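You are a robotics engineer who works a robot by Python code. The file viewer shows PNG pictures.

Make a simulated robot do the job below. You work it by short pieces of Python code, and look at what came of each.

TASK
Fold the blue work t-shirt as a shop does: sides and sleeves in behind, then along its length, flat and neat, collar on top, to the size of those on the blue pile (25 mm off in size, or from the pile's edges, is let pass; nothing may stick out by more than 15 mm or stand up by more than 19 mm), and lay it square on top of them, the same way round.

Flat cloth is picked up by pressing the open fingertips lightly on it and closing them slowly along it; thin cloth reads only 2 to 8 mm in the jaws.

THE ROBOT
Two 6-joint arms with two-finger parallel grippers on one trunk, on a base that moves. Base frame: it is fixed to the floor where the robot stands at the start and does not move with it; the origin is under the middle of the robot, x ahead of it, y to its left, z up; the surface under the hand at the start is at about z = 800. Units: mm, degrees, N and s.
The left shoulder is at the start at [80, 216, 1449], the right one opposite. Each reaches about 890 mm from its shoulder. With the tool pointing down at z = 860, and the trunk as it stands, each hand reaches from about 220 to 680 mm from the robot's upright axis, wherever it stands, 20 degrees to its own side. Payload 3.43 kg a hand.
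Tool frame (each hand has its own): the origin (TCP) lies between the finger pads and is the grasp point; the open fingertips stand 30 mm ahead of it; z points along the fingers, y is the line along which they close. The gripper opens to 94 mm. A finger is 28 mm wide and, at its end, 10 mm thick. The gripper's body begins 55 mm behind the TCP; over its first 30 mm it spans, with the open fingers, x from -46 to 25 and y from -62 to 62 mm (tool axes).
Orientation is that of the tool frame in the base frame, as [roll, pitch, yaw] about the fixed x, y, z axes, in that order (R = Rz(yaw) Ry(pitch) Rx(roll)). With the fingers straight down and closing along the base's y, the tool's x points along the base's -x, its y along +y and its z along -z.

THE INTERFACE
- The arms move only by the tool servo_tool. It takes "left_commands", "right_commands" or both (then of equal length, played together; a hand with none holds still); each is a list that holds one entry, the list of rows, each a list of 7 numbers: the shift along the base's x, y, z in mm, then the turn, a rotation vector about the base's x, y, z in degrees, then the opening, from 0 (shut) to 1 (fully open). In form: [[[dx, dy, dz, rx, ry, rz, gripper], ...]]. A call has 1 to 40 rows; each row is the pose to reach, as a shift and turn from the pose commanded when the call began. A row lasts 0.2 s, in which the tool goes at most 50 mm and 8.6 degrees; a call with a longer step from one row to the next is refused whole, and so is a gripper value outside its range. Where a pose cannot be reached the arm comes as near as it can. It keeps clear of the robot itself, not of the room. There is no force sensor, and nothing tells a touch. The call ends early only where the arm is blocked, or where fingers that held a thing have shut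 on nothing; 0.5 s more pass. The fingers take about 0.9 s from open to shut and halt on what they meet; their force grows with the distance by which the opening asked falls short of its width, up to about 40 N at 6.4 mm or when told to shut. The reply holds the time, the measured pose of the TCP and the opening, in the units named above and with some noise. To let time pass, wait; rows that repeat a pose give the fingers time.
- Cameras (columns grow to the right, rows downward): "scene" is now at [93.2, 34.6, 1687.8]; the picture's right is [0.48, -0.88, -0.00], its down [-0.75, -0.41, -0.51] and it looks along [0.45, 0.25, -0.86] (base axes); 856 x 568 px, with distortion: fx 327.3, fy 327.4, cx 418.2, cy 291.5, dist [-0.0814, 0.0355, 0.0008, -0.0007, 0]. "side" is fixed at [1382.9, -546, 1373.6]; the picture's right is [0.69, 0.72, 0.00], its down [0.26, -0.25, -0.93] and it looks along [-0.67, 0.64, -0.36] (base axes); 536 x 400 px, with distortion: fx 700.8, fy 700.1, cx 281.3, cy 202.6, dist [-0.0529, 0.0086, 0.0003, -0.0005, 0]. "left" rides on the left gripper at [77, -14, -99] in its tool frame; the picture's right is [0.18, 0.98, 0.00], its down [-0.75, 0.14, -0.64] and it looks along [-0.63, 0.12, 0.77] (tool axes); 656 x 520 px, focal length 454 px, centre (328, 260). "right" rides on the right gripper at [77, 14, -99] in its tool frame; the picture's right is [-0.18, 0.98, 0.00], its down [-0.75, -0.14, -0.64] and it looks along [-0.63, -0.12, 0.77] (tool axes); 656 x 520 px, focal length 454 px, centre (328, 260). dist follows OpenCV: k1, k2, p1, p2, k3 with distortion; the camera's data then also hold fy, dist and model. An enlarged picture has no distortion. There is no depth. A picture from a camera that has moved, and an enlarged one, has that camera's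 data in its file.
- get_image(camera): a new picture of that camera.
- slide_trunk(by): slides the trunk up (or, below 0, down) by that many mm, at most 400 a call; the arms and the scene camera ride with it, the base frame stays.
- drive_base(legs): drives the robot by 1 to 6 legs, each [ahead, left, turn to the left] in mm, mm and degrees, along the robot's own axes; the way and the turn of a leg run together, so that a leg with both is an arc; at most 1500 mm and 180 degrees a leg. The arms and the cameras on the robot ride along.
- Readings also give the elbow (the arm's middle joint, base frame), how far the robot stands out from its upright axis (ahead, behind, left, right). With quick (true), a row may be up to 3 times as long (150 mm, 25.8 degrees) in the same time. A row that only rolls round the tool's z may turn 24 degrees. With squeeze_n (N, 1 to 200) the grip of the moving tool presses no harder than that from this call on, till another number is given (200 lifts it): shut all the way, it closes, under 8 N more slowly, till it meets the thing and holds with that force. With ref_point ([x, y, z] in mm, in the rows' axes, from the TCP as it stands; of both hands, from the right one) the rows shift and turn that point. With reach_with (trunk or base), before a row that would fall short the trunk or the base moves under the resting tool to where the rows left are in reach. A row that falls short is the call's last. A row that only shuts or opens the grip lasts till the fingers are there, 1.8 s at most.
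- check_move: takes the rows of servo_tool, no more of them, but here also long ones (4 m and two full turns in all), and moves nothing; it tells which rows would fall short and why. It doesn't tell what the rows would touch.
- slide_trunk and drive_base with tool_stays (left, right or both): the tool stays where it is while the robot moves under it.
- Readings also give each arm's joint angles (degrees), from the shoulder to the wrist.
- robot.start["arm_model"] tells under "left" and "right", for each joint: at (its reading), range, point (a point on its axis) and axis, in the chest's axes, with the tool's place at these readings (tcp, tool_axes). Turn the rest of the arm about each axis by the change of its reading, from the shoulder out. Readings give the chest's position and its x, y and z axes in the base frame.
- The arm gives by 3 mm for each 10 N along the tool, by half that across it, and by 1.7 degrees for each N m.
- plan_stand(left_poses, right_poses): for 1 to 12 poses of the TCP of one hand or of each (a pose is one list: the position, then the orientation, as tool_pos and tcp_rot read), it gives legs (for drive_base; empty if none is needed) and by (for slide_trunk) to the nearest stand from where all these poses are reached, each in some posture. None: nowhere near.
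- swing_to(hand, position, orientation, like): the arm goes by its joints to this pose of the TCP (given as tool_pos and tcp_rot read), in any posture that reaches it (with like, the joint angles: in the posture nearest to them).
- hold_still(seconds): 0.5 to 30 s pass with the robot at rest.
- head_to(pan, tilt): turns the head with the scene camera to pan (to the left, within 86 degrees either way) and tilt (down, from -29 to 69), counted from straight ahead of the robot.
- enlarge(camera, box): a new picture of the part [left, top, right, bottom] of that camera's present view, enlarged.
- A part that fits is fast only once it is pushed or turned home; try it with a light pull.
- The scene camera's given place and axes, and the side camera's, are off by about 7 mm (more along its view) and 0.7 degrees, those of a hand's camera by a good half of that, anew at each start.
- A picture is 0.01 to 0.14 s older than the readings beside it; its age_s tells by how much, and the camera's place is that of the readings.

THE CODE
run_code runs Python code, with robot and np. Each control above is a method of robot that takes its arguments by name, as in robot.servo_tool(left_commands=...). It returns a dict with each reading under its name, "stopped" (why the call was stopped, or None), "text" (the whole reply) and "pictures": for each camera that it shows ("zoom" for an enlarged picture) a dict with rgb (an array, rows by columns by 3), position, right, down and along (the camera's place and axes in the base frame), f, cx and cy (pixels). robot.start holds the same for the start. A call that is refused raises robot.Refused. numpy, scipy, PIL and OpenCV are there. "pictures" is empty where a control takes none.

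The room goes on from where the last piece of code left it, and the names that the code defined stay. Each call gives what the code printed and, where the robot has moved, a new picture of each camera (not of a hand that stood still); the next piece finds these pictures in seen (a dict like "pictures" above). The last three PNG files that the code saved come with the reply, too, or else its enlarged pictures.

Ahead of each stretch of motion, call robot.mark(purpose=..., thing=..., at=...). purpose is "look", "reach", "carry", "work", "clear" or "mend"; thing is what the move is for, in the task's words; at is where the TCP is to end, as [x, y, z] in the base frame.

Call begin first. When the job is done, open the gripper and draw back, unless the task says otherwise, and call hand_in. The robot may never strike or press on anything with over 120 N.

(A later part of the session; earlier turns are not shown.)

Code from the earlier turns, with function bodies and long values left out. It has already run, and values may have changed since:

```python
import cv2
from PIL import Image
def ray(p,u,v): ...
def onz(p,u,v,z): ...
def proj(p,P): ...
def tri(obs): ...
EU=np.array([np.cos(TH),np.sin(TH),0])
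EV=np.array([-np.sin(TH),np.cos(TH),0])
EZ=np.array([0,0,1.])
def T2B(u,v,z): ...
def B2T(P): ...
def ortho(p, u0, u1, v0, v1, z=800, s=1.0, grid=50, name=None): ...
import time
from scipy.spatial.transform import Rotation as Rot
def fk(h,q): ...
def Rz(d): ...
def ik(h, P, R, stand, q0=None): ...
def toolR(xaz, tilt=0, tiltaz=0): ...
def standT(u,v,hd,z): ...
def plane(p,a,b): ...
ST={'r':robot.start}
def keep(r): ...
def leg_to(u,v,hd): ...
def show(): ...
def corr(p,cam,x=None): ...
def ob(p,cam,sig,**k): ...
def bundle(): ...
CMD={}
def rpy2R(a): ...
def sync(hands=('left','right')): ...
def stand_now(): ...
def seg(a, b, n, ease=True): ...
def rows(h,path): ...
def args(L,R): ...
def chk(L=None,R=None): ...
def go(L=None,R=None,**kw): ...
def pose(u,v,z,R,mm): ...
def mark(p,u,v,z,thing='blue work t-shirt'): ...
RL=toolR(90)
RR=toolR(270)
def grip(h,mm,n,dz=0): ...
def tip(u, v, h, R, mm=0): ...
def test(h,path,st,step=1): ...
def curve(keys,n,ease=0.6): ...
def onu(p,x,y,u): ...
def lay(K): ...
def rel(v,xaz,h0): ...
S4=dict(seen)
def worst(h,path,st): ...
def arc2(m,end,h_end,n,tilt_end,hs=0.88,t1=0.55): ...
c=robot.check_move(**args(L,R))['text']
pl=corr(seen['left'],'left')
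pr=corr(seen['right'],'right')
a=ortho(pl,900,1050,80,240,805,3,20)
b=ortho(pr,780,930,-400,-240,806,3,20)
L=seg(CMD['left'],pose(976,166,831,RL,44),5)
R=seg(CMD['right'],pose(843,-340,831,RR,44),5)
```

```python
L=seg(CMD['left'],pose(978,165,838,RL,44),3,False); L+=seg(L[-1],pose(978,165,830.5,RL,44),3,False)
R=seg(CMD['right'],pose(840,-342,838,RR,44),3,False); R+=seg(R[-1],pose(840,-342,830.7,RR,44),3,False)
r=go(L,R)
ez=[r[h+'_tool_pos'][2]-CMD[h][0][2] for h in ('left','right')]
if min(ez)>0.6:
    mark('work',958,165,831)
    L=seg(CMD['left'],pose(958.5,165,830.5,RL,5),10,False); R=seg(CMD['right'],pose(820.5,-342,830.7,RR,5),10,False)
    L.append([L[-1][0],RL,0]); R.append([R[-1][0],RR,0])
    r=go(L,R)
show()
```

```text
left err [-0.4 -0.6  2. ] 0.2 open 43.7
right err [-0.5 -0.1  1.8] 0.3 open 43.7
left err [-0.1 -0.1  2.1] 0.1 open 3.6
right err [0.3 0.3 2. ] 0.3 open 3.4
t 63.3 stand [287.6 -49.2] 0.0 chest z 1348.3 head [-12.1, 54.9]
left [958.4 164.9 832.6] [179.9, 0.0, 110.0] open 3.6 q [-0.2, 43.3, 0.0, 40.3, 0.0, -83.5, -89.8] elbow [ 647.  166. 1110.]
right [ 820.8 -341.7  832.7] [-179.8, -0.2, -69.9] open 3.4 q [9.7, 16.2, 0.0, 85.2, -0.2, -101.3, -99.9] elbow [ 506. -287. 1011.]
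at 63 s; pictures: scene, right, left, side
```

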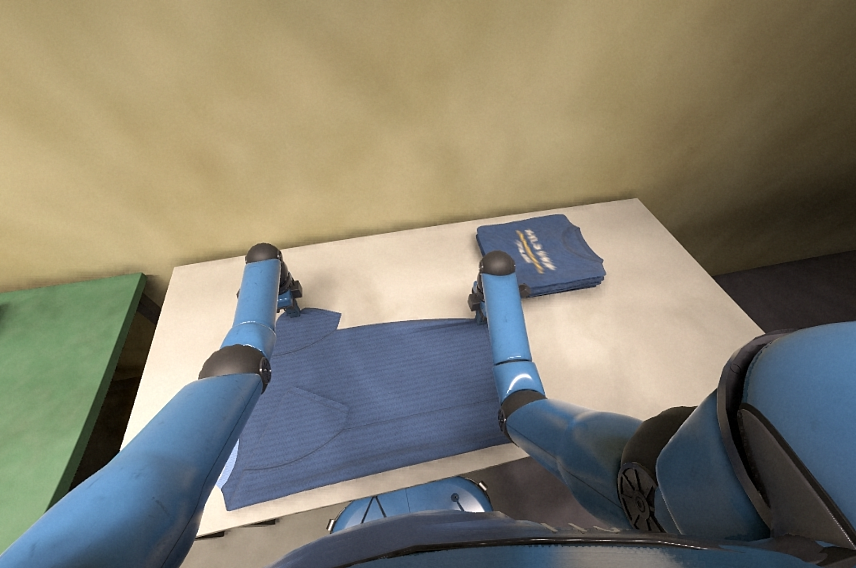

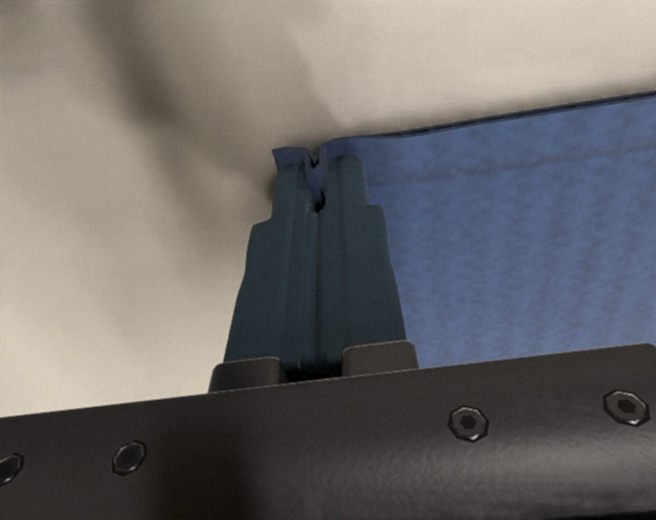

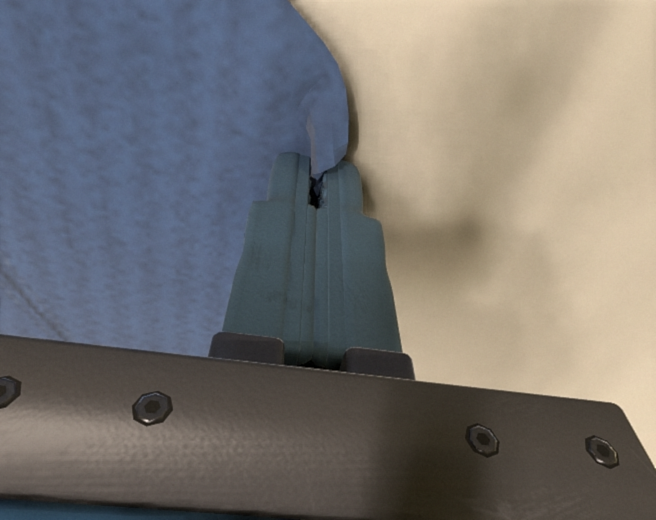

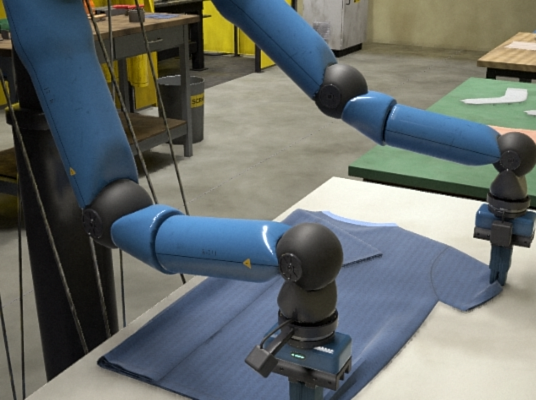

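```python
AL=arc2(958.5,597,24,26,38,0.84,0.48); AR=arc2(820.5,722,22,26,35,0.95,0.8)
L=[tip(u,165,h,toolR(90,t,0)) for u,h,t in AL]; R=[tip(u,-342,h,toolR(270,t,0)) for u,h,t in AR]
c=robot.check_move(**args(L,R))['text']; print(c); print(AL[14],AR[14])
if 'every row' in c:
    mark('work',580,165,850)
    r=go(L[:15],R[:15]); show()
    a=robot.enlarge(camera='side',box=[85,130,536,400])
```

```text
every row is in reach
(np.float64(733.6029505221152), np.float64(161.5608788196595), np.float64(38.0)) (np.float64(768.7447241079814), np.float64(61.01873350916223), np.float64(25.049671939928036))
left err [-0.4 -0.8  0.2] 0.6 open 3.4
right err [-0.8  0.1 -0.3] 0.3 open 3.4
t 66.9 stand [287.6 -49.2] 0.0 chest z 1348.3 head [-12.1, 54.9]
left [714.8 164.2 986.4] [142.5, 0.0, 109.7] open 3.4 q [-0.6, -15.1, 0.0, 141.8, -0.2, -89.2, -89.7] elbow [313. 168. 989.]
right [ 755.2 -341.9  888.9] [-155.2, -0.1, -69.9] open 3.4 q [14.6, -5.7, 0.0, 118.9, 6.0, -89.1, -103.5] elbow [ 372. -264.  984.]
at 67 s; pictures: scene, right, left, side, 085_zoom.png
```

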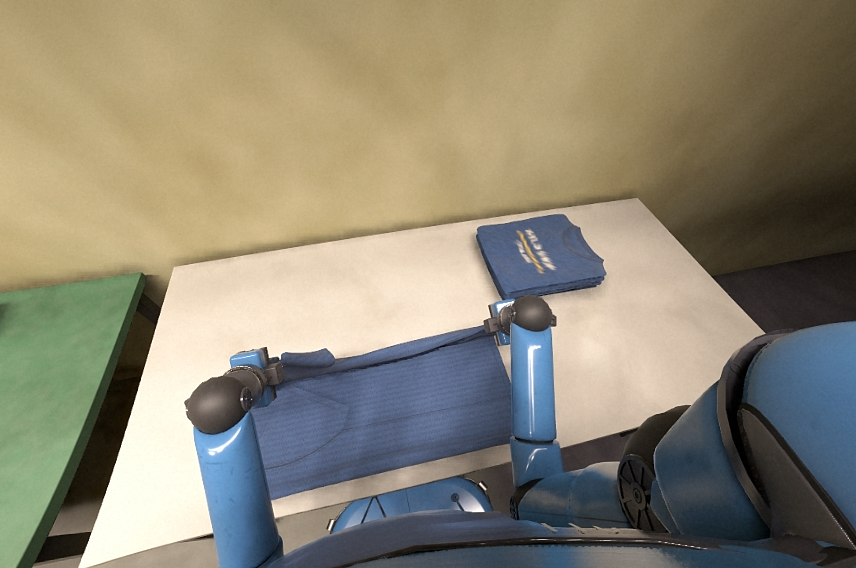

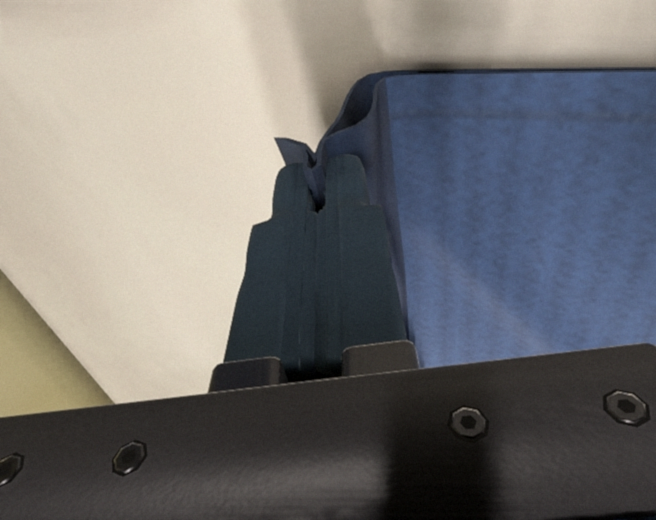

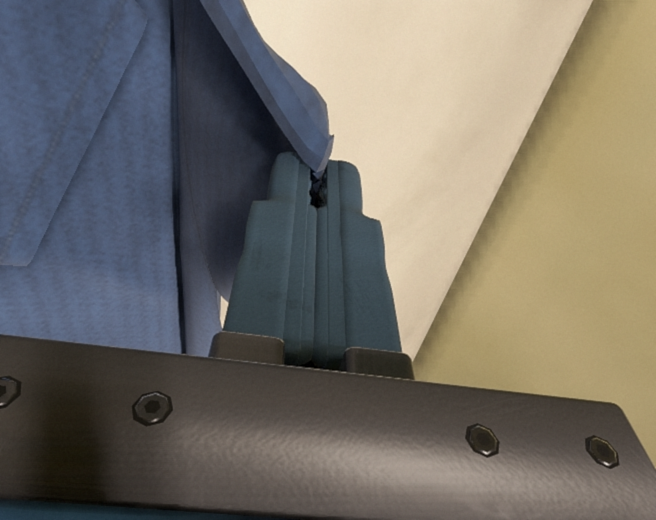

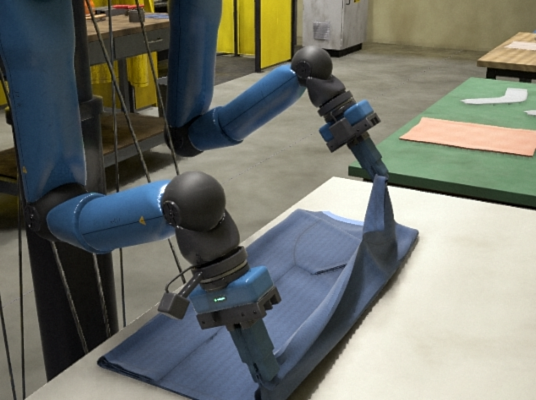

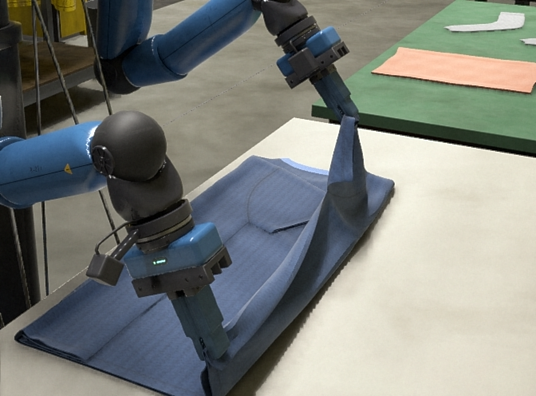

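```python
r=go(L[15:],R[15:]); show()
a=robot.enlarge(camera='side',box=[85,130,445,400])
b=robot.enlarge(camera='scene',box=[190,310,550,530])
```

```text
left err [-0.4 -0.3 -0.7] 0.3 open 3.4
right err [-0.8  0.3 -0.8] 0.2 open 3.4
t 70.4 stand [287.6 -49.2] 0.0 chest z 1348.3 head [-12.1, 54.9]
left [578.1 164.7 847.9] [142.1, 0.1, 109.7] open 3.4 q [-1.1, -45.7, 0.0, 131.7, -0.5, -48.1, -89.0] elbow [ 138.  171. 1069.]
right [ 704.  -341.7  846.8] [-145.2, 0.0, -70.1] open 3.4 q [19.8, -20.2, 0.0, 120.4, 12.0, -67.4, -111.1] elbow [ 287. -233.  996.]
at 71 s; pictures: scene, right, left, side, 088_zoom.png, 089_zoom.png
```

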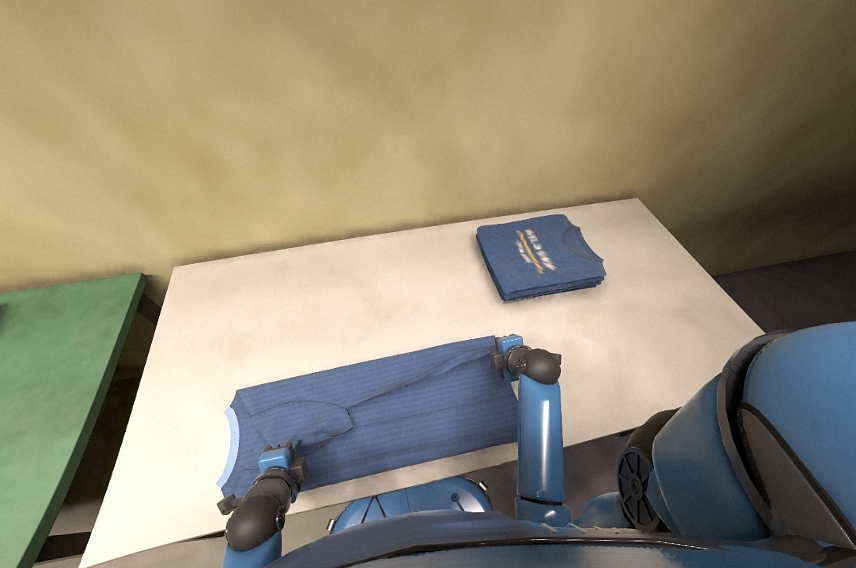

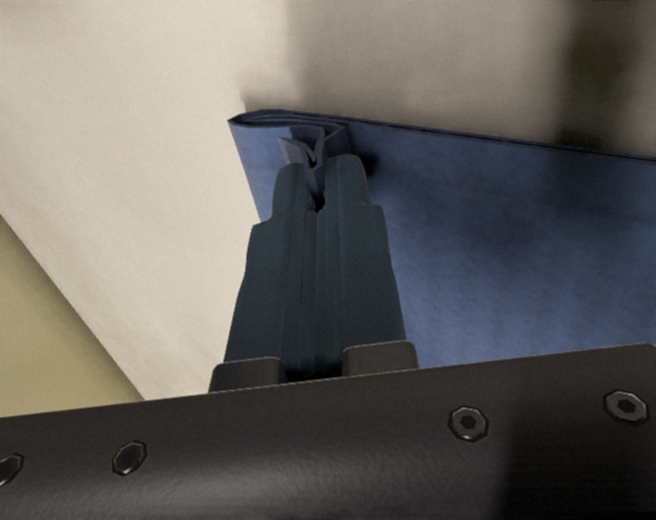

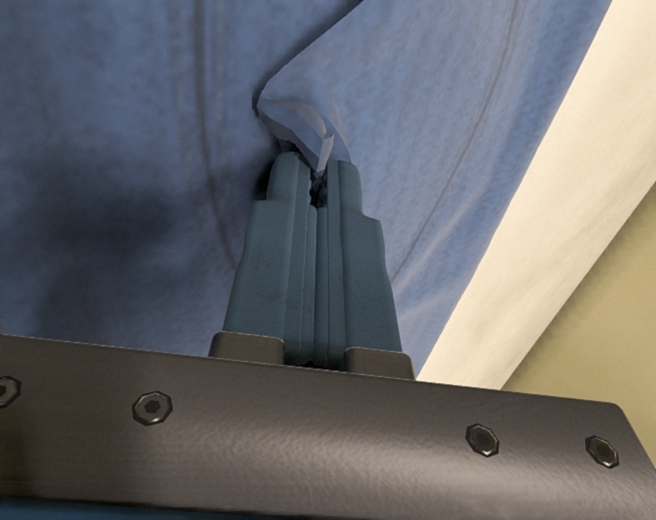

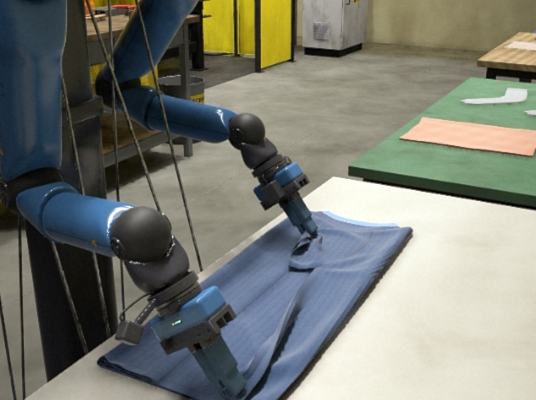

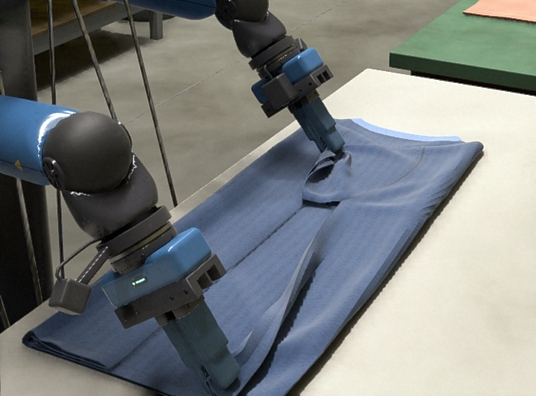

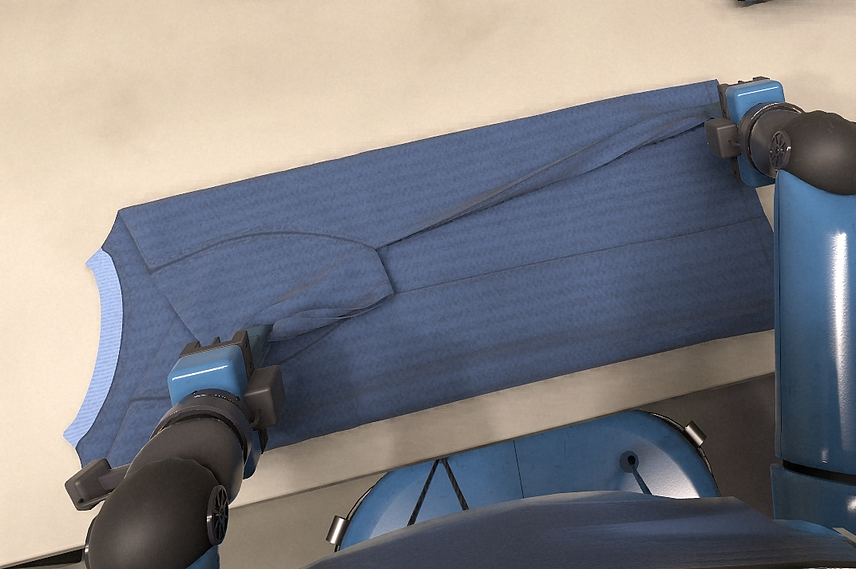

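```python
ortho(corr(b['pictures']['zoom'],'scene'),450,850,-400,380,811,1.6,50,'o1.png')
pr=corr(seen['right'],'right'); pl=corr(seen['left'],'left')
print([B2T(onz(pr,*uv,810)).round() for uv in [(228,121),(259,222)]],[B2T(onz(pl,*uv,810)).round() for uv in [(420,375),(610,0)]])
```

```text
[array([ 771., -357.,  810.]), array([ 773., -309.,  810.])] [array([789., -96., 810.]), array([780., 222., 810.])]
at 71 s; pictures: o1.png
```

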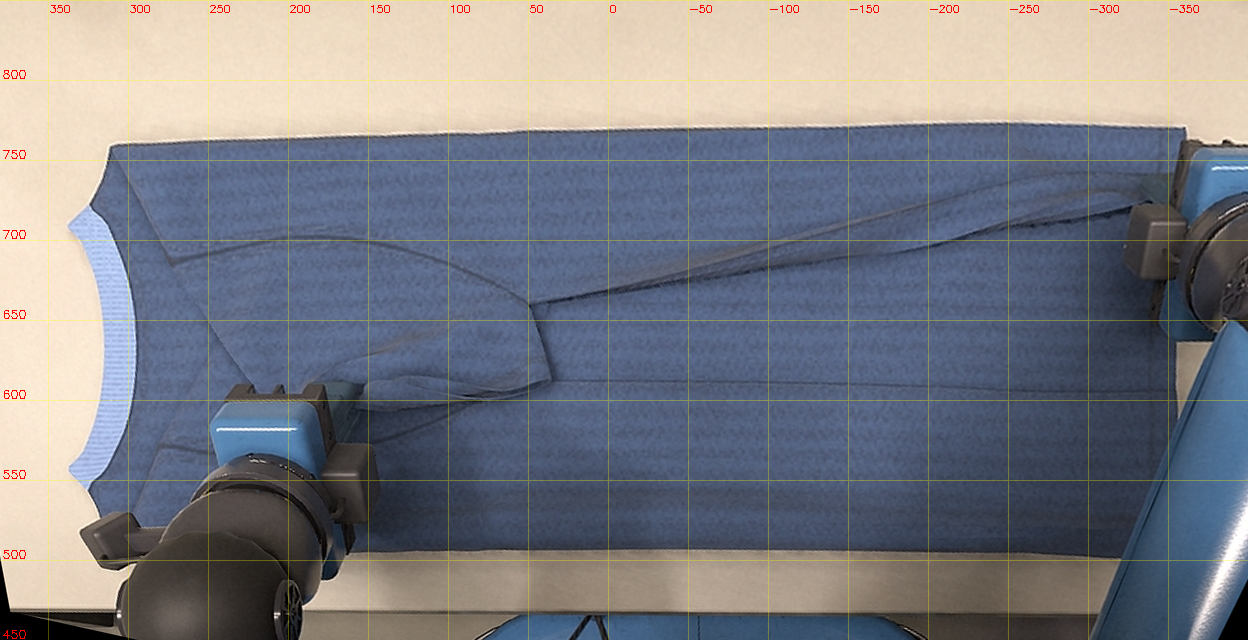

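```python
kl=[(597,24,38,0),(597,24,38,0),(597,24,38,0),(595,25,35,14),(591,27,31,24),(585,28,26,32),(576,28,20,36),(564,28,14,38),(550,28,8,40),(538,32,4,42),(530,48,0,44),(530,75,0,48),(540,100,0,50)]
kr=[(718,21,35,0),(712,20,35,0),(709,20,35,0),(707,21,32,14),(703,23,28,24),(697,24,24,32),(688,24,19,36),(676,23,13,38),(662,23,8,40),(650,27,4,42),(642,45,0,44),(642,75,0,48),(645,100,0,50)]
L=[tip(u,165,h,toolR(90,t,0),g) for u,h,t,g in kl]; R=[tip(u,-342,h,toolR(270,t,0),g) for u,h,t,g in kr]
c=robot.check_move(**args(L,R))['text']; print(c)
```

```text
left hand would fall short: row 13 (row 13: joint 3, 5 at its end (1 is at the shoulder); short by 20.0 mm and 0.0 degrees; the last pose is in reach with the trunk moved by 50.0 mm; with reach_with the robot looks for a place from which the rows are in reach)
right hand would fall short: row 12, 13 (row 12: joint 5 at its end (1 is at the shoulder); short by 22.0 mm and 0.0 degrees; the last pose is in reach with the trunk moved by 50.0 mm; with reach_with the robot looks for a place from which the rows are in reach)
at 71 s; pictures: scene, side
```

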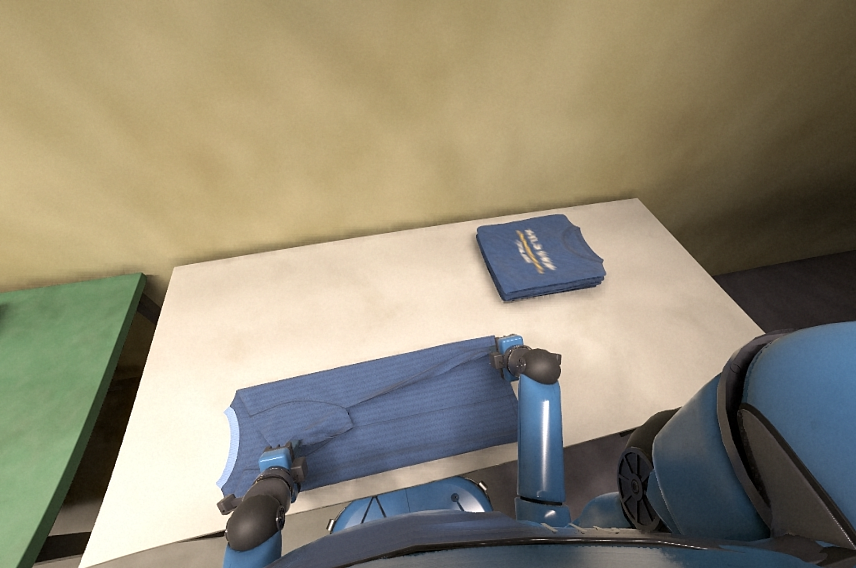

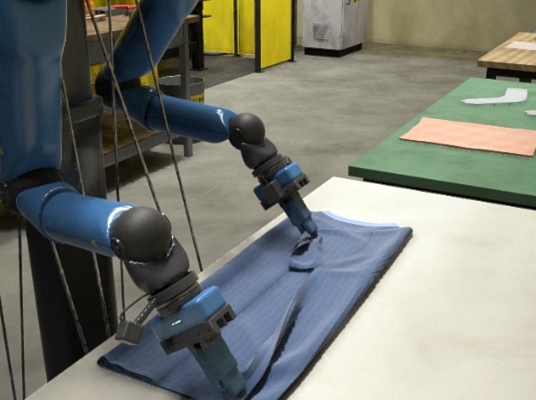

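```python
mark('clear',530,165,960)
r=go(L[:11],R[:11])
r=keep(robot.slide_trunk(by=90)); sync(); show()
a=robot.enlarge(camera='side',box=[85,130,445,400])
b=robot.enlarge(camera='scene',box=[190,290,550,530])
ortho(corr(b['pictures']['zoom'],'scene'),450,850,-400,380,811,1.6,50,'o1.png');
```

```text
left err [-0.8 -0.7  0.1] 0.3 open 45.1
right err [-0.5  0.1 -0.5] 0.2 open 43.7
t 75.5 stand [287.6 -49.2] 0.0 chest z 1438.6 head [-12.1, 54.9]
left [529.2 164.5 968.3] [-179.8, -0.1, 109.8] open 45.1 q [-1.1, -31.0, 0.0, 139.3, -0.1, -108.5, -89.2] elbow [ 217.  170. 1109.]
right [ 641.1 -341.8  965.2] [179.9, 0.0, -70.2] open 43.7 q [16.1, -9.7, 0.0, 123.6, 0.0, -114.1, -105.9] elbow [ 348. -258. 1075.]
at 76 s; pictures: scene, right, left, side, o1.png
```

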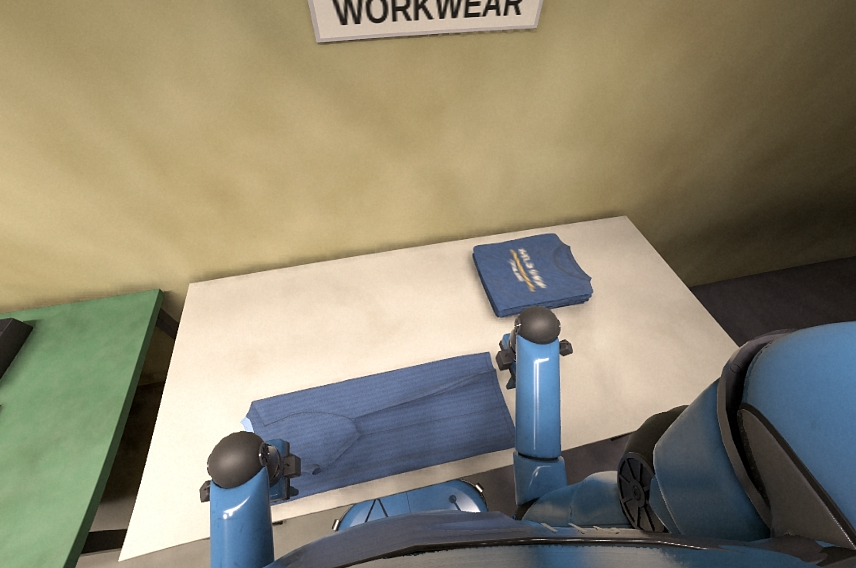

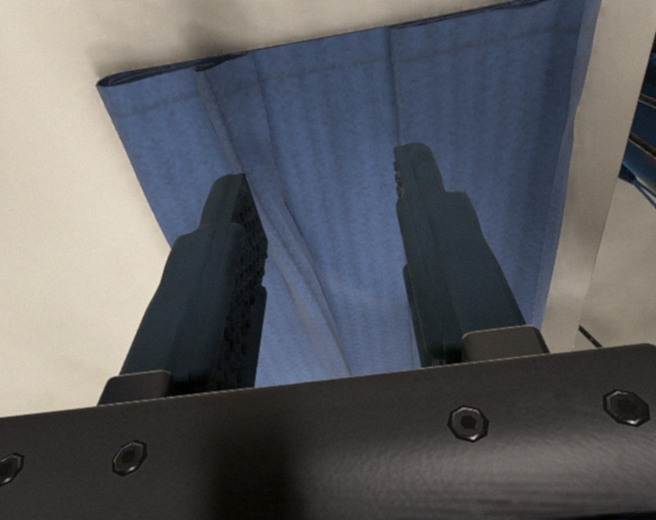

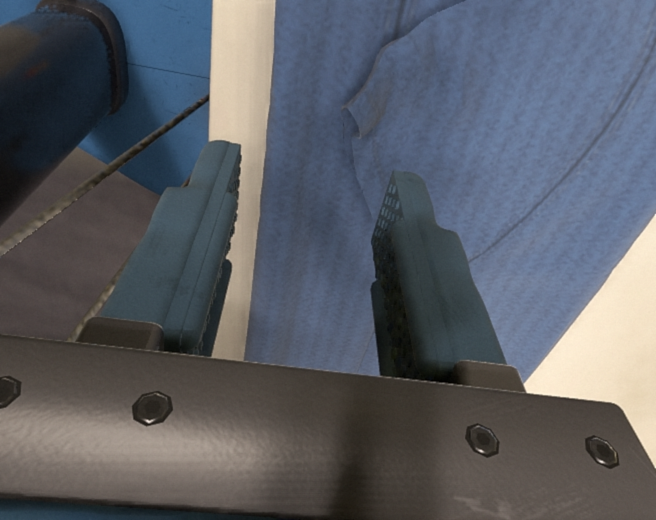

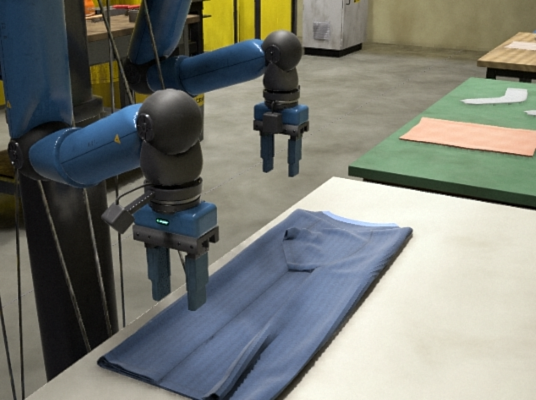

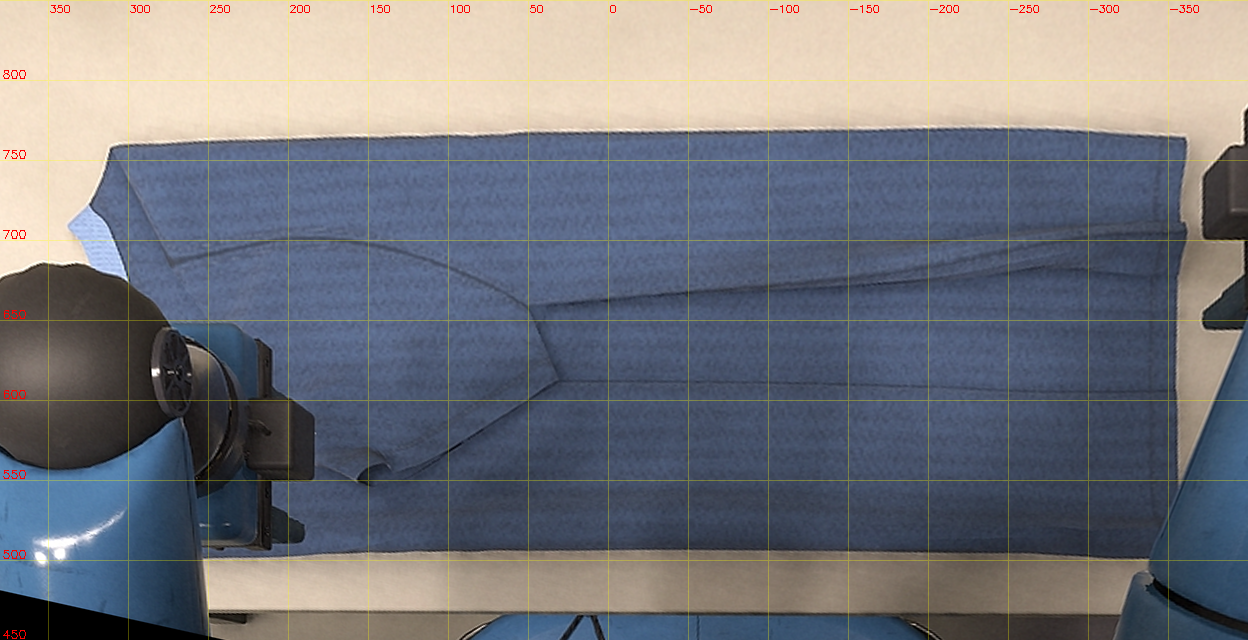

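```python
S5=dict(seen)
a=robot.enlarge(camera='side',box=[140,300,310,400])
b=robot.enlarge(camera='side',box=[255,195,425,300])
c=robot.enlarge(camera='right',box=[80,20,330,180])
pr=corr(S5['right'],'right'); pd=corr(S5['side'],'side'); pl=corr(S5['left'],'left'); ps=corr(S5['scene'],'scene')
```

```text
at 76 s; pictures: 098_zoom.png, 099_zoom.png, 100_zoom.png
```

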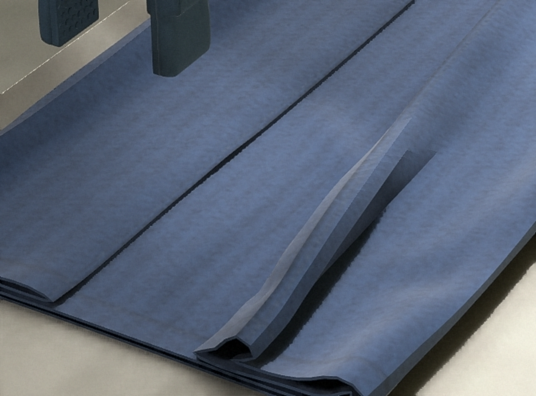

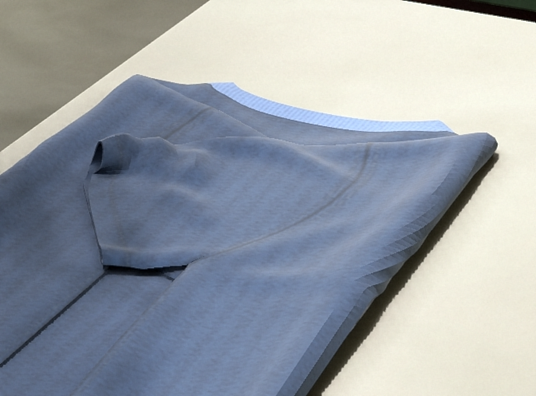

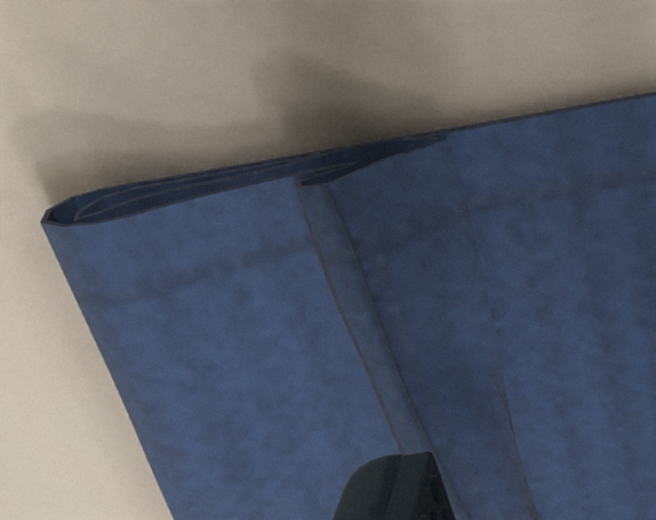

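```python
p4=corr(S4['scene'],'scene')
im=S4['scene']['rgb']
Image.fromarray(cv2.resize(im[330:560,0:760],None,fx=2,fy=2,interpolation=cv2.INTER_CUBIC)).save('o1.png')
for uv in [(284,477),(600,401),(165,466)]: print(uv,B2T(onz(p4,*uv,0)).round())
for uv in [(108,478),(0,502),(176,249)]: print('green',uv,B2T(onz(p4,*uv,800)).round())
for uv in [(333,524),(483,487),(410,476)]: print('base',uv,(B2T(onz(p4,*uv,150))-[111,-22,0]).round())
```

```text
(284, 477) [511. 514.   0.]
(600, 401) [  506. -1083.     0.]
(165, 466) [ 672. 1067.    0.]
green (108, 478) [461. 661. 800.]
green (0, 502) [471. 865. 800.]
green (176, 249) [1226.  660.  800.]
base (333, 524) [168. 299. 150.]
base (483, 487) [ 163. -310.  150.]
base (410, 476) [269. -28. 150.]
at 76 s; pictures: o1.png
```

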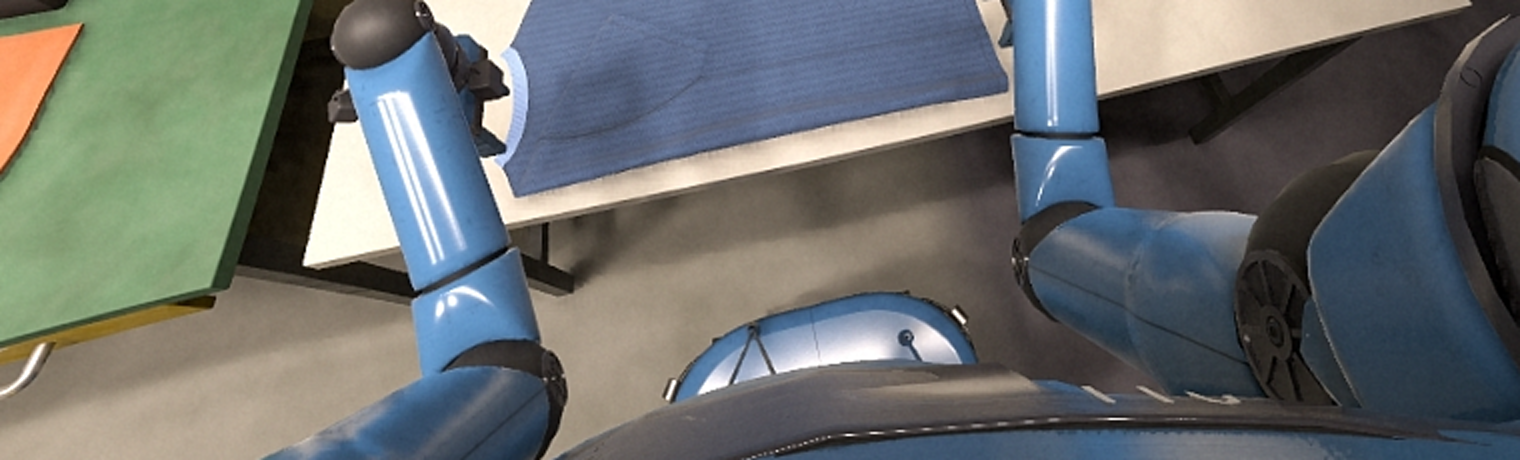

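```python
L1,L2=364.3,319.7
def aik(h,P,R,st):
    C=Rz(st[2]); c=np.array([st[0],st[1],st[3]]); sg=1 if h=='left' else -1
    Pl=C.T@(P-c); Rl=C.T@R; W=Pl-205*Rl[:,2]; S=np.array([79.6,sg*215.6,0.2]); D=W-S
    yaw=np.arctan2(D[1],D[0]); r=np.hypot(D[0],D[1]); d=np.hypot(r,D[2])
    over=d-(L1+L2); cb=np.clip((d*d-L1*L1-L2*L2)/(2*L1*L2),-1,1); b=np.arccos(cb)
    a1=np.arctan2(D[2],r)-np.arctan2(L2*np.sin(b),L1+L2*np.cos(b))
    e=np.array([np.cos(yaw),np.sin(yaw),0]); E=S+L1*(np.cos(a1)*e+np.sin(a1)*EZ)
    af=a1+b+np.radians(6.63); f=np.cos(af)*e+np.sin(af)*EZ; n=np.cross(EZ,e); dn=np.cross(n,f)
    z=Rl[:,2]; q6=np.arccos(np.clip(f@z,-1,1)); zp=z-f*(f@z); zp/=np.linalg.norm(zp)+1e-9
    q5=np.arctan2(zp@n,zp@dn)
    x0=-(f-z*(f@z)); x0/=np.linalg.norm(x0)+1e-9
    q7=np.arctan2(np.cross(x0,Rl[:,0])@z,x0@Rl[:,0])
    q=np.degrees([sg*yaw,a1+np.pi/2,b,q5,-q6,q7])+[0,-5.86,12.48,0,0,0]
    cam=Pl+Rl@np.array([85,0,-110])
    caps=[(S,E,55),(E,W,47),(W,W+z*110,50),(Pl-z*75+Rl[:,1]*40-Rl[:,0]*10,Pl-z*75-Rl[:,1]*40-Rl[:,0]*10,38),(Pl-z*55,Pl+z*20,22),(cam,cam+z,25)]
    return q,over,caps,C,c
def sd(a,b,c,d):
    t=np.linspace(0,1,13)[:,None]; A=a+(b-a)*t; v=d-c; s=np.clip((A-c)@v/(v@v),0,1)[:,None]
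    return np.sqrt(((A-c-s*v)**2).sum(1).min())
COL=(np.array([-30,0,-1200.]),np.array([-30,0,100.]),100)
def margins(pl,pr,st):
    m={}; cp={}
    for h,p in (('left',pl),('right',pr)):
        q,over,caps,C,c=aik(h,p[0],p[1],st); cp[h]=caps
        m[h[0]+'reach']=-over-3; m[h[0]+'q1']=3*(107-abs(q[0])); m[h[0]+'q2']=3*(q[1]+66); m[h[0]+'q4']=4*(147-q[2]); m[h[0]+'q5']=3*(164-abs(q[3]))
        m[h[0]+'q6']=4*(115+q[4]); m[h[0]+'sing']=3*(-q[4]-15); m[h[0]+'q7']=3*(172-abs(q[5]))
        m[h[0]+'col']=min(sd(*k[:2],*COL[:2])-k[2]-COL[2] for k in caps[:3])+5
        m[h[0]+'elz']=caps[0][1][2]+st[3]-801-60
    m['arms']=min(sd(*a[:2],*b[:2])-a[2]-b[2] for a in cp['left'] for b in cp['right'])
    return m
def score(pairs,st):
    best=(1e9,'')
    for i,(pl,pr) in enumerate(pairs):
        m=margins(pl,pr,st); k=min(m,key=m.get)
        if m[k]<best[0]: best=(round(float(m[k]),1),k,i)
    return best
for h in ('left','right'):
    print(aik(h,CMD[h][0],CMD[h][1],stand_now())[0].round(1),ST['r'][h+'_joint angles'])
def toolR2(xaz,tv,tu=0):
    # tv: fingers swung toward -v ; tu: fingers swung toward +u (about the closing axis)
    return Rot.from_rotvec(-EU*np.radians(tv)).as_matrix()@Rot.from_rotvec(-EV*np.radians(tu)).as_matrix()@toolR(xaz)
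print(B2T(toolR2(0,30)[:,2]).round(2),B2T(toolR2(0,0,30)[:,2]).round(2))
def pair(v,h,tvf,tvn=None,uf=728,un=545,tuf=0,tun=0,g=0):
    return tip(uf,v,h,toolR2(0,tvf,tuf),g),tip(un,v,h,toolR2(180,tvf if tvn is None else tvn,tun),g)
from scipy.optimize import minimize
def best_stand(pairs,x0,umax=lambda v,hd:150 if v>100 else 270):
    def f(x):
        pen=max(0,x[0]-umax(x[1],x[2]))+max(0,x[3]-1505)
        return -score(pairs,standT(*x))[0]+2*pen
    s=minimize(f,x0,method='Nelder-Mead',options=dict(maxfev=350,initial_simplex=np.array([x0]+[np.array(x0)+d for d in np.diag([-50,70,12,-50])])))
    return s.x.round(),score(pairs,standT(*s.x))
PA=[pair(-332,0,0),pair(-170,150,25),pair(-25,280,50)]
PB=[pair(-25,280,50),pair(120,160,42),pair(257,35,33),pair(320,40,8)]
print(best_stand(PA,[140,100,-45,1450])); print(best_stand(PB,[140,450,-45,1450]))
```

```text
[-1.100e+00 -3.100e+01  1.392e+02  1.000e-01 -1.085e+02  8.920e+01] [-1.1, -31.0, 0.0, 139.3, -0.1, -108.5, -89.2]
[  16.    -9.7  123.6   -0.  -114.  -105.9] [16.1, -9.7, 0.0, 123.6, 0.0, -114.1, -105.9]
[ 0.   -0.5  -0.87] [ 0.5  -0.   -0.87]
(array([  61.,    9.,  -43., 1324.]), (-22.2, 'lq6', 2))
(array([ 149.,  547.,  -44., 1473.]), (20.2, 'arms', 2))
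at 76 s; pictures: none, as the robot has not moved
```

```python
rng=np.random.default_rng(0)
def multi(pairs,v0,n=5,umax=lambda v,hd:150 if v>150 else (285 if v<0 else 230)-min(45,abs(hd))*1.2):
    res=[]
    for i in range(n):
        x0=[rng.uniform(80,230),v0+rng.uniform(-150,150),rng.uniform(-65,-15),rng.uniform(1300,1490)]
        res.append(best_stand(pairs,x0,umax))
    res.sort(key=lambda r:-r[1][0]); return res[0]
t0=time.time()
for top in [(-25,280,65),(-25,250,60),(-60,230,55)]:
    PA=[pair(-332,0,0),pair(-170,150,35),pair(*top)]
    print(top,multi(PA,100,4))
print(time.time()-t0)
```

```text
(-25, 280, 65) (array([  69.,   16.,  -40., 1292.]), (-19.9, 'arms', 2))
(-25, 250, 60) (array([  56.,   -0.,  -39., 1278.]), (-16.3, 'arms', 2))
(-60, 230, 55) (array([  47.,    8.,  -43., 1263.]), (-6.5, 'arms', 2))
7.3864569664001465
at 76 s; pictures: none, as the robot has not moved
```

```python
for top in [(-25,270,65,35),(-25,270,65,45),(-90,210,55,25),(-130,180,45,20),(-190,130,30,15)]:
    PA=[pair(-332,0,0),pair(*top)]
    PB=[pair(*top),pair(120,160,45,35),pair(257,35,35,28),pair(305,40,15,8)]
    if top[0]<-50: PB.insert(1,pair(-25,250,60,40))
    print(top,multi(PA,100,4),multi(PB,450,4))
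print('trapezoid')
for h in (130,160):
    PA=[pair(-332,0,0),pair(-313+h,h,35,22)]
    PB=[pair(277-h,h,35,22),pair(257,35,35,28),pair(305,40,15,8)]
    print(h,multi(PA,100,4),multi(PB,450,4))
```

```text
(-25, 270, 65, 35) (array([  31.,   -7.,  -41., 1220.]), (-2.9, 'rreach', 1)) (array([ 150.,  641.,  -56., 1308.]), (45.3, 'arms', 2))
(-25, 270, 65, 45) (array([  68.,  -45.,  -37., 1322.]), (-2.8, 'rreach', 1)) (array([ 149.,  645.,  -57., 1306.]), (45.6, 'rq6', 3))
(-90, 210, 55, 25) (array([  48.,  -43.,  -46., 1326.]), (10.2, 'arms', 1)) (array([ 149.,  566.,  -56., 1304.]), (31.4, 'rq6', 4))
(-130, 180, 45, 20) (array([  93.,  -39.,  -48., 1388.]), (14.2, 'arms', 1)) (array([ 149.,  517.,  -56., 1300.]), (20.4, 'arms', 3))
(-190, 130, 30, 15) (array([ 180.,   -0.,  -54., 1429.]), (35.0, 'arms', 1)) (array([ 150.,  445.,  -58., 1291.]), (-2.1, 'arms', 4))
trapezoid
130 (array([ 165.,   29.,  -55., 1400.]), (29.6, 'rq6', 1)) (array([ 149.,  713.,  -56., 1299.]), (54.9, 'lreach', 0))
160 (array([ 143.,   17.,  -54., 1405.]), (17.8, 'rq6', 1)) (array([ 150.,  698.,  -57., 1301.]), (53.1, 'lreach', 0))
at 76 s; pictures: none, as the robot has not moved
```

```python
def rel_to_now(p,st):
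    # the same pose relative to the chest, at the present stand
    s=stand_now(); C=Rz(s[2])@Rz(st[2]).T
    return [C@(p[0]-np.array([st[0],st[1],st[3]]))+np.array([s[0],s[1],s[3]]),C@p[1],p[2]]
def chk_virtual(pairs,st,n=120):
    L=[rel_to_now(p[0],st) for p in pairs]; R=[rel_to_now(p[1],st) for p in pairs]
    return robot.check_move(**args(L,R))['text'][:n*4]
def pair(v,h,tvf,tvn=None,uf=733,un=533,tuf=0,tun=0,g=0):
    return tip(uf,v,h,toolR2(0,tvf,tuf),g),tip(un,v,h,toolR2(180,tvf if tvn is None else tvn,tun),g)
st=standT(150,20,-52,1400)
ps_=[pair(v,60,20) for v in range(-330,100,30)]
for i,p in enumerate(ps_):
    m=margins(*p,st); k=min(m,key=m.get); print(i+1,round(m['arms']),k,round(m[k]),end=' | ')
print(); print(chk_virtual(ps_,st,200))
```

```text
1 40 arms 40 | 2 33 arms 33 | 3 25 arms 25 | 4 17 arms 17 | 5 8 arms 8 | 6 -2 arms -2 | 7 -14 arms -14 | 8 -26 arms -26 | 9 -39 arms -39 | 10 -52 arms -52 | 11 -65 arms -65 | 12 -78 arms -78 | 13 -86 arms -86 | 14 -77 arms -77 | 15 -89 arms -89 | 
left hand would fall short: row 13, 14, 15 (row 13: joint 6 at its end (1 is at the shoulder); short by 32.0 mm and 1.0 degrees; another posture of the arm reaches the last pose; with reach_with the robot looks for a place from which the rows are in reach)
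right hand would fall short: row 6, 7, 8, 9, 10, 11, 12, 13, 14, 15 (row 6: the arm would meet the robot's body; short by 32.0 mm and 0.0 degrees; no clear posture reaches the last pose from here; it does with the base -318.0 mm ahead and 318.0 to the left; with reach_with the robot looks for a place from which the rows are in reach)
at 76 s; pictures: scene, side
```

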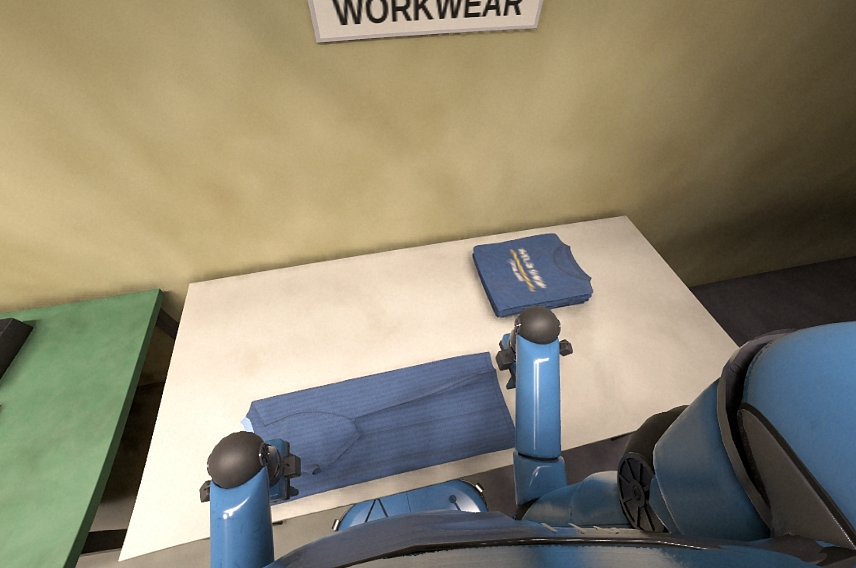

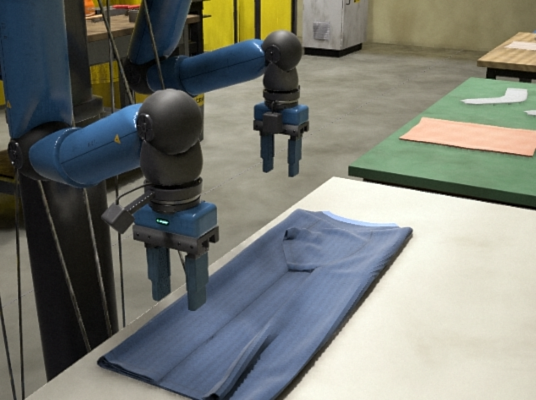

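```python
def uroom(v,hd):
    a=np.radians(abs(hd)); s=466-22-(118*np.cos(a)+125*np.sin(a))
    return min(s,150) if v>130 else s
for uf,un in [(1097,897),(1085,905)]:
  for tuf,tun in [(0,0),(15,15),(25,25),(15,30)]:
    for tvf,tvn in [(45,30),(35,15),(55,45)]:
        PE=[pair(-445,80,tvf,tvn,uf,un,tuf,tun)]
        print(uf,un,tuf,tun,tvf,tvn,multi(PE,-150,3,uroom))
```

```text
1097 897 0 0 45 30 (array([ 281., -268.,  -28., 1115.]), (12.4, 'lreach', 0))
1097 897 0 0 35 15 (array([ 283., -343.,  -26., 1150.]), (15.9, 'lreach', 0))
1097 897 0 0 55 45 (array([ 280., -215.,  -29., 1036.]), (8.2, 'rreach', 0))
1097 897 15 15 45 30 (array([ 274., -145.,  -37., 1098.]), (51.7, 'rreach', 0))
1097 897 15 15 35 15 (array([ 275., -199.,  -36., 1177.]), (51.5, 'arms', 0))
1097 897 15 15 55 45 (array([ 274., -216.,  -39., 1103.]), (26.2, 'arms', 0))
1097 897 25 25 45 30 (array([ 273.,  -77.,  -42., 1144.]), (56.5, 'arms', 0))
1097 897 25 25 35 15 (array([ 273., -131.,  -41., 1223.]), (53.6, 'arms', 0))
1097 897 25 25 55 45 (array([ 272.,  -21.,  -44., 1091.]), (50.8, 'arms', 0))
1097 897 15 30 45 30 (array([ 272., -127.,  -46., 1130.]), (68.0, 'arms', 0))
1097 897 15 30 35 15 (array([ 272., -135.,  -47., 1139.]), (63.4, 'arms', 0))
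1097 897 15 30 55 45 (array([ 272., -106.,  -46., 1134.]), (63.0, 'arms', 0))
1085 905 0 0 45 30 (array([ 283., -254.,  -26., 1129.]), (14.8, 'lreach', 0))
1085 905 0 0 35 15 (array([ 287., -352.,  -23., 1177.]), (19.1, 'lreach', 0))
1085 905 0 0 55 45 (array([ 281., -190.,  -28., 1023.]), (9.5, 'rq6', 0))
1085 905 15 15 45 30 (array([ 275., -116.,  -36., 1069.]), (48.6, 'arms', 0))
1085 905 15 15 35 15 (array([ 273., -188.,  -34., 1174.]), (50.1, 'arms', 0))
1085 905 15 15 55 45 (array([ 274.,  -58.,  -38., 1029.]), (39.4, 'arms', 0))
1085 905 25 25 45 30 (array([ 273.,  -38.,  -42., 1096.]), (51.2, 'arms', 0))
1085 905 25 25 35 15 (array([ 274., -135.,  -38., 1248.]), (50.2, 'lreach', 0))
1085 905 25 25 55 45 (array([ 272.,    7.,  -45., 1110.]), (41.0, 'arms', 0))
1085 905 15 30 45 30 (array([ 272., -114.,  -44., 1130.]), (67.0, 'lreach', 0))
1085 905 15 30 35 15 (array([ 273., -185.,  -42., 1228.]), (62.3, 'lreach', 0))
1085 905 15 30 55 45 (array([ 272.,  -85.,  -44., 1126.]), (61.3, 'lreach', 0))
at 76 s; pictures: none, as the robot has not moved
```

```python
def joint(PA,PB,x0):
    def f(x):
        a=score(PA,standT(x[0],x[1],x[4],x[5]))[0]; b=score(PB,standT(x[2],x[3],x[4],x[5]))[0]
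        return -min(a,b)-0.05*(a+b)+2*(max(0,x[0]-uroom(x[1],x[4]))+max(0,x[2]-150)+max(0,x[5]-1500))+0.01*(x[3]-x[1])
    best=None
    for k in range(3):
        s=minimize(f,x0,method='Nelder-Mead',options=dict(maxfev=300,initial_simplex=np.array([x0]+[np.array(x0)+d for d in np.diag([-30,40,-30,40,6,-40])])))
        x0=s.x
    x=x0; return x.round(),score(PA,standT(x[0],x[1],x[4],x[5])),score(PB,standT(x[2],x[3],x[4],x[5]))
for top in [(-130,180,48,30),(-150,160,45,28),(-100,205,55,35)]:
    PA=[pair(-332,0,0),pair(-240,80,22,14),pair(*top)]
    PB=[pair(*top),pair(-25,260,58,42),pair(120,160,48,36),pair(257,35,36,30),pair(305,40,18,12)]
    print(top,joint(PA,PB,[120,20,148,520,-52,1350]))
```

```text
(-130, 180, 48, 30) (array([  73.,  -11.,  150.,  491.,  -51., 1351.]), (10.4, 'rq6', 2), (10.2, 'arms', 3))
(-150, 160, 45, 28) (array([  75.,   10.,  149.,  486.,  -55., 1322.]), (10.1, 'rq6', 2), (10.1, 'arms', 3))
(-100, 205, 55, 35) (array([  86.,   28.,  150.,  531.,  -54., 1355.]), (1.0, 'rq6', 2), (19.8, 'arms', 3))
at 76 s; pictures: none, as the robot has not moved
```

```python
def pr_(v,h,tvf,tvn,tuf,tun,g=0): return pair(v,h,tvf,tvn,733,533,tuf,tun,g)
for top in [(-130,180,45,32,5,20),(-80,225,52,38,5,22),(-25,270,58,42,5,25)]:
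    PA=[pair(-332,0,0),pr_(-240,80,22,14,2,10),pr_(*top)]
    PB=[pr_(*top),pr_(-25,265,56,42,5,22),pr_(120,160,48,36,3,18),pr_(257,35,36,30,0,10),pr_(305,40,18,12,0,8)]
    print(top,joint(PA,PB,[100,40,148,500,-52,1350]))
```

```text
(-130, 180, 45, 32, 5, 20) (array([ 186.,  123.,  150.,  531.,  -62., 1322.]), (34.6, 'lreach', 0), (34.6, 'arms', 3))
(-80, 225, 52, 38, 5, 22) (array([ 238.,  129.,  148.,  500.,  -58., 1363.]), (19.1, 'lreach', 0), (19.8, 'arms', 3))
(-25, 270, 58, 42, 5, 25) (array([ 149.,  166.,   61.,  600.,  -59., 1256.]), (-5.5, 'arms', 2), (39.7, 'lreach', 1))
at 76 s; pictures: none, as the robot has not moved
```

```python
top=(-130,180,45,32,5,20)
PA=[pair(-332,0,0),pr_(-240,80,22,14,2,10),pr_(*top)]
PB=[pr_(*top),pr_(-25,265,56,42,5,22),pr_(120,160,48,36,3,18),pr_(257,35,36,30,0,10),pr_(305,40,18,12,0,8)]
for hd in (-54,-58,-62):
    for zc in (1290,1320,1350):
        a=max(((score(PA,standT(u,v,hd,zc)),u,v) for u in (130,160,190) for v in (40,70,100,130)))
        b=max(((score(PB,standT(110,v,hd,zc)),v) for v in (470,495,520,545,570)))
        print(hd,zc,a,b)
robot.mark(purpose='look',thing='floor left of the robot',at=[float(x) for x in CMD['left'][0]])
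r=keep(robot.head_to(pan=80,tilt=52))
p=corr(robot.get_image(camera='scene')['pictures']['scene'],'scene')
ortho(p,-500,800,-100,1400,0,0.6,100,'o1.png');
```

```text
-54 1290 ((14.4, 'rq6', 2), 130, 70) ((19.0, 'lreach', 0), 495)
-54 1320 ((19.2, 'rq6', 2), 160, 70) ((12.6, 'arms', 3), 470)
-54 1350 ((26.3, 'rq6', 2), 190, 70) ((5.9, 'arms', 3), 470)
-58 1290 ((20.5, 'rq6', 2), 130, 70) ((19.3, 'arms', 4), 495)
-58 1320 ((24.5, 'lreach', 0), 160, 100) ((17.3, 'arms', 3), 495)
-58 1350 ((26.0, 'lreach', 0), 190, 100) ((10.8, 'arms', 3), 495)
-62 1290 ((26.1, 'rq6', 2), 160, 130) ((23.2, 'arms', 4), 520)
-62 1320 ((30.5, 'lreach', 0), 190, 130) ((20.5, 'lreach', 0), 520)
-62 1350 ((28.5, 'rcol', 2), 190, 100) ((12.0, 'lreach', 0), 520)
at 78 s; pictures: scene, side, o1.png
```

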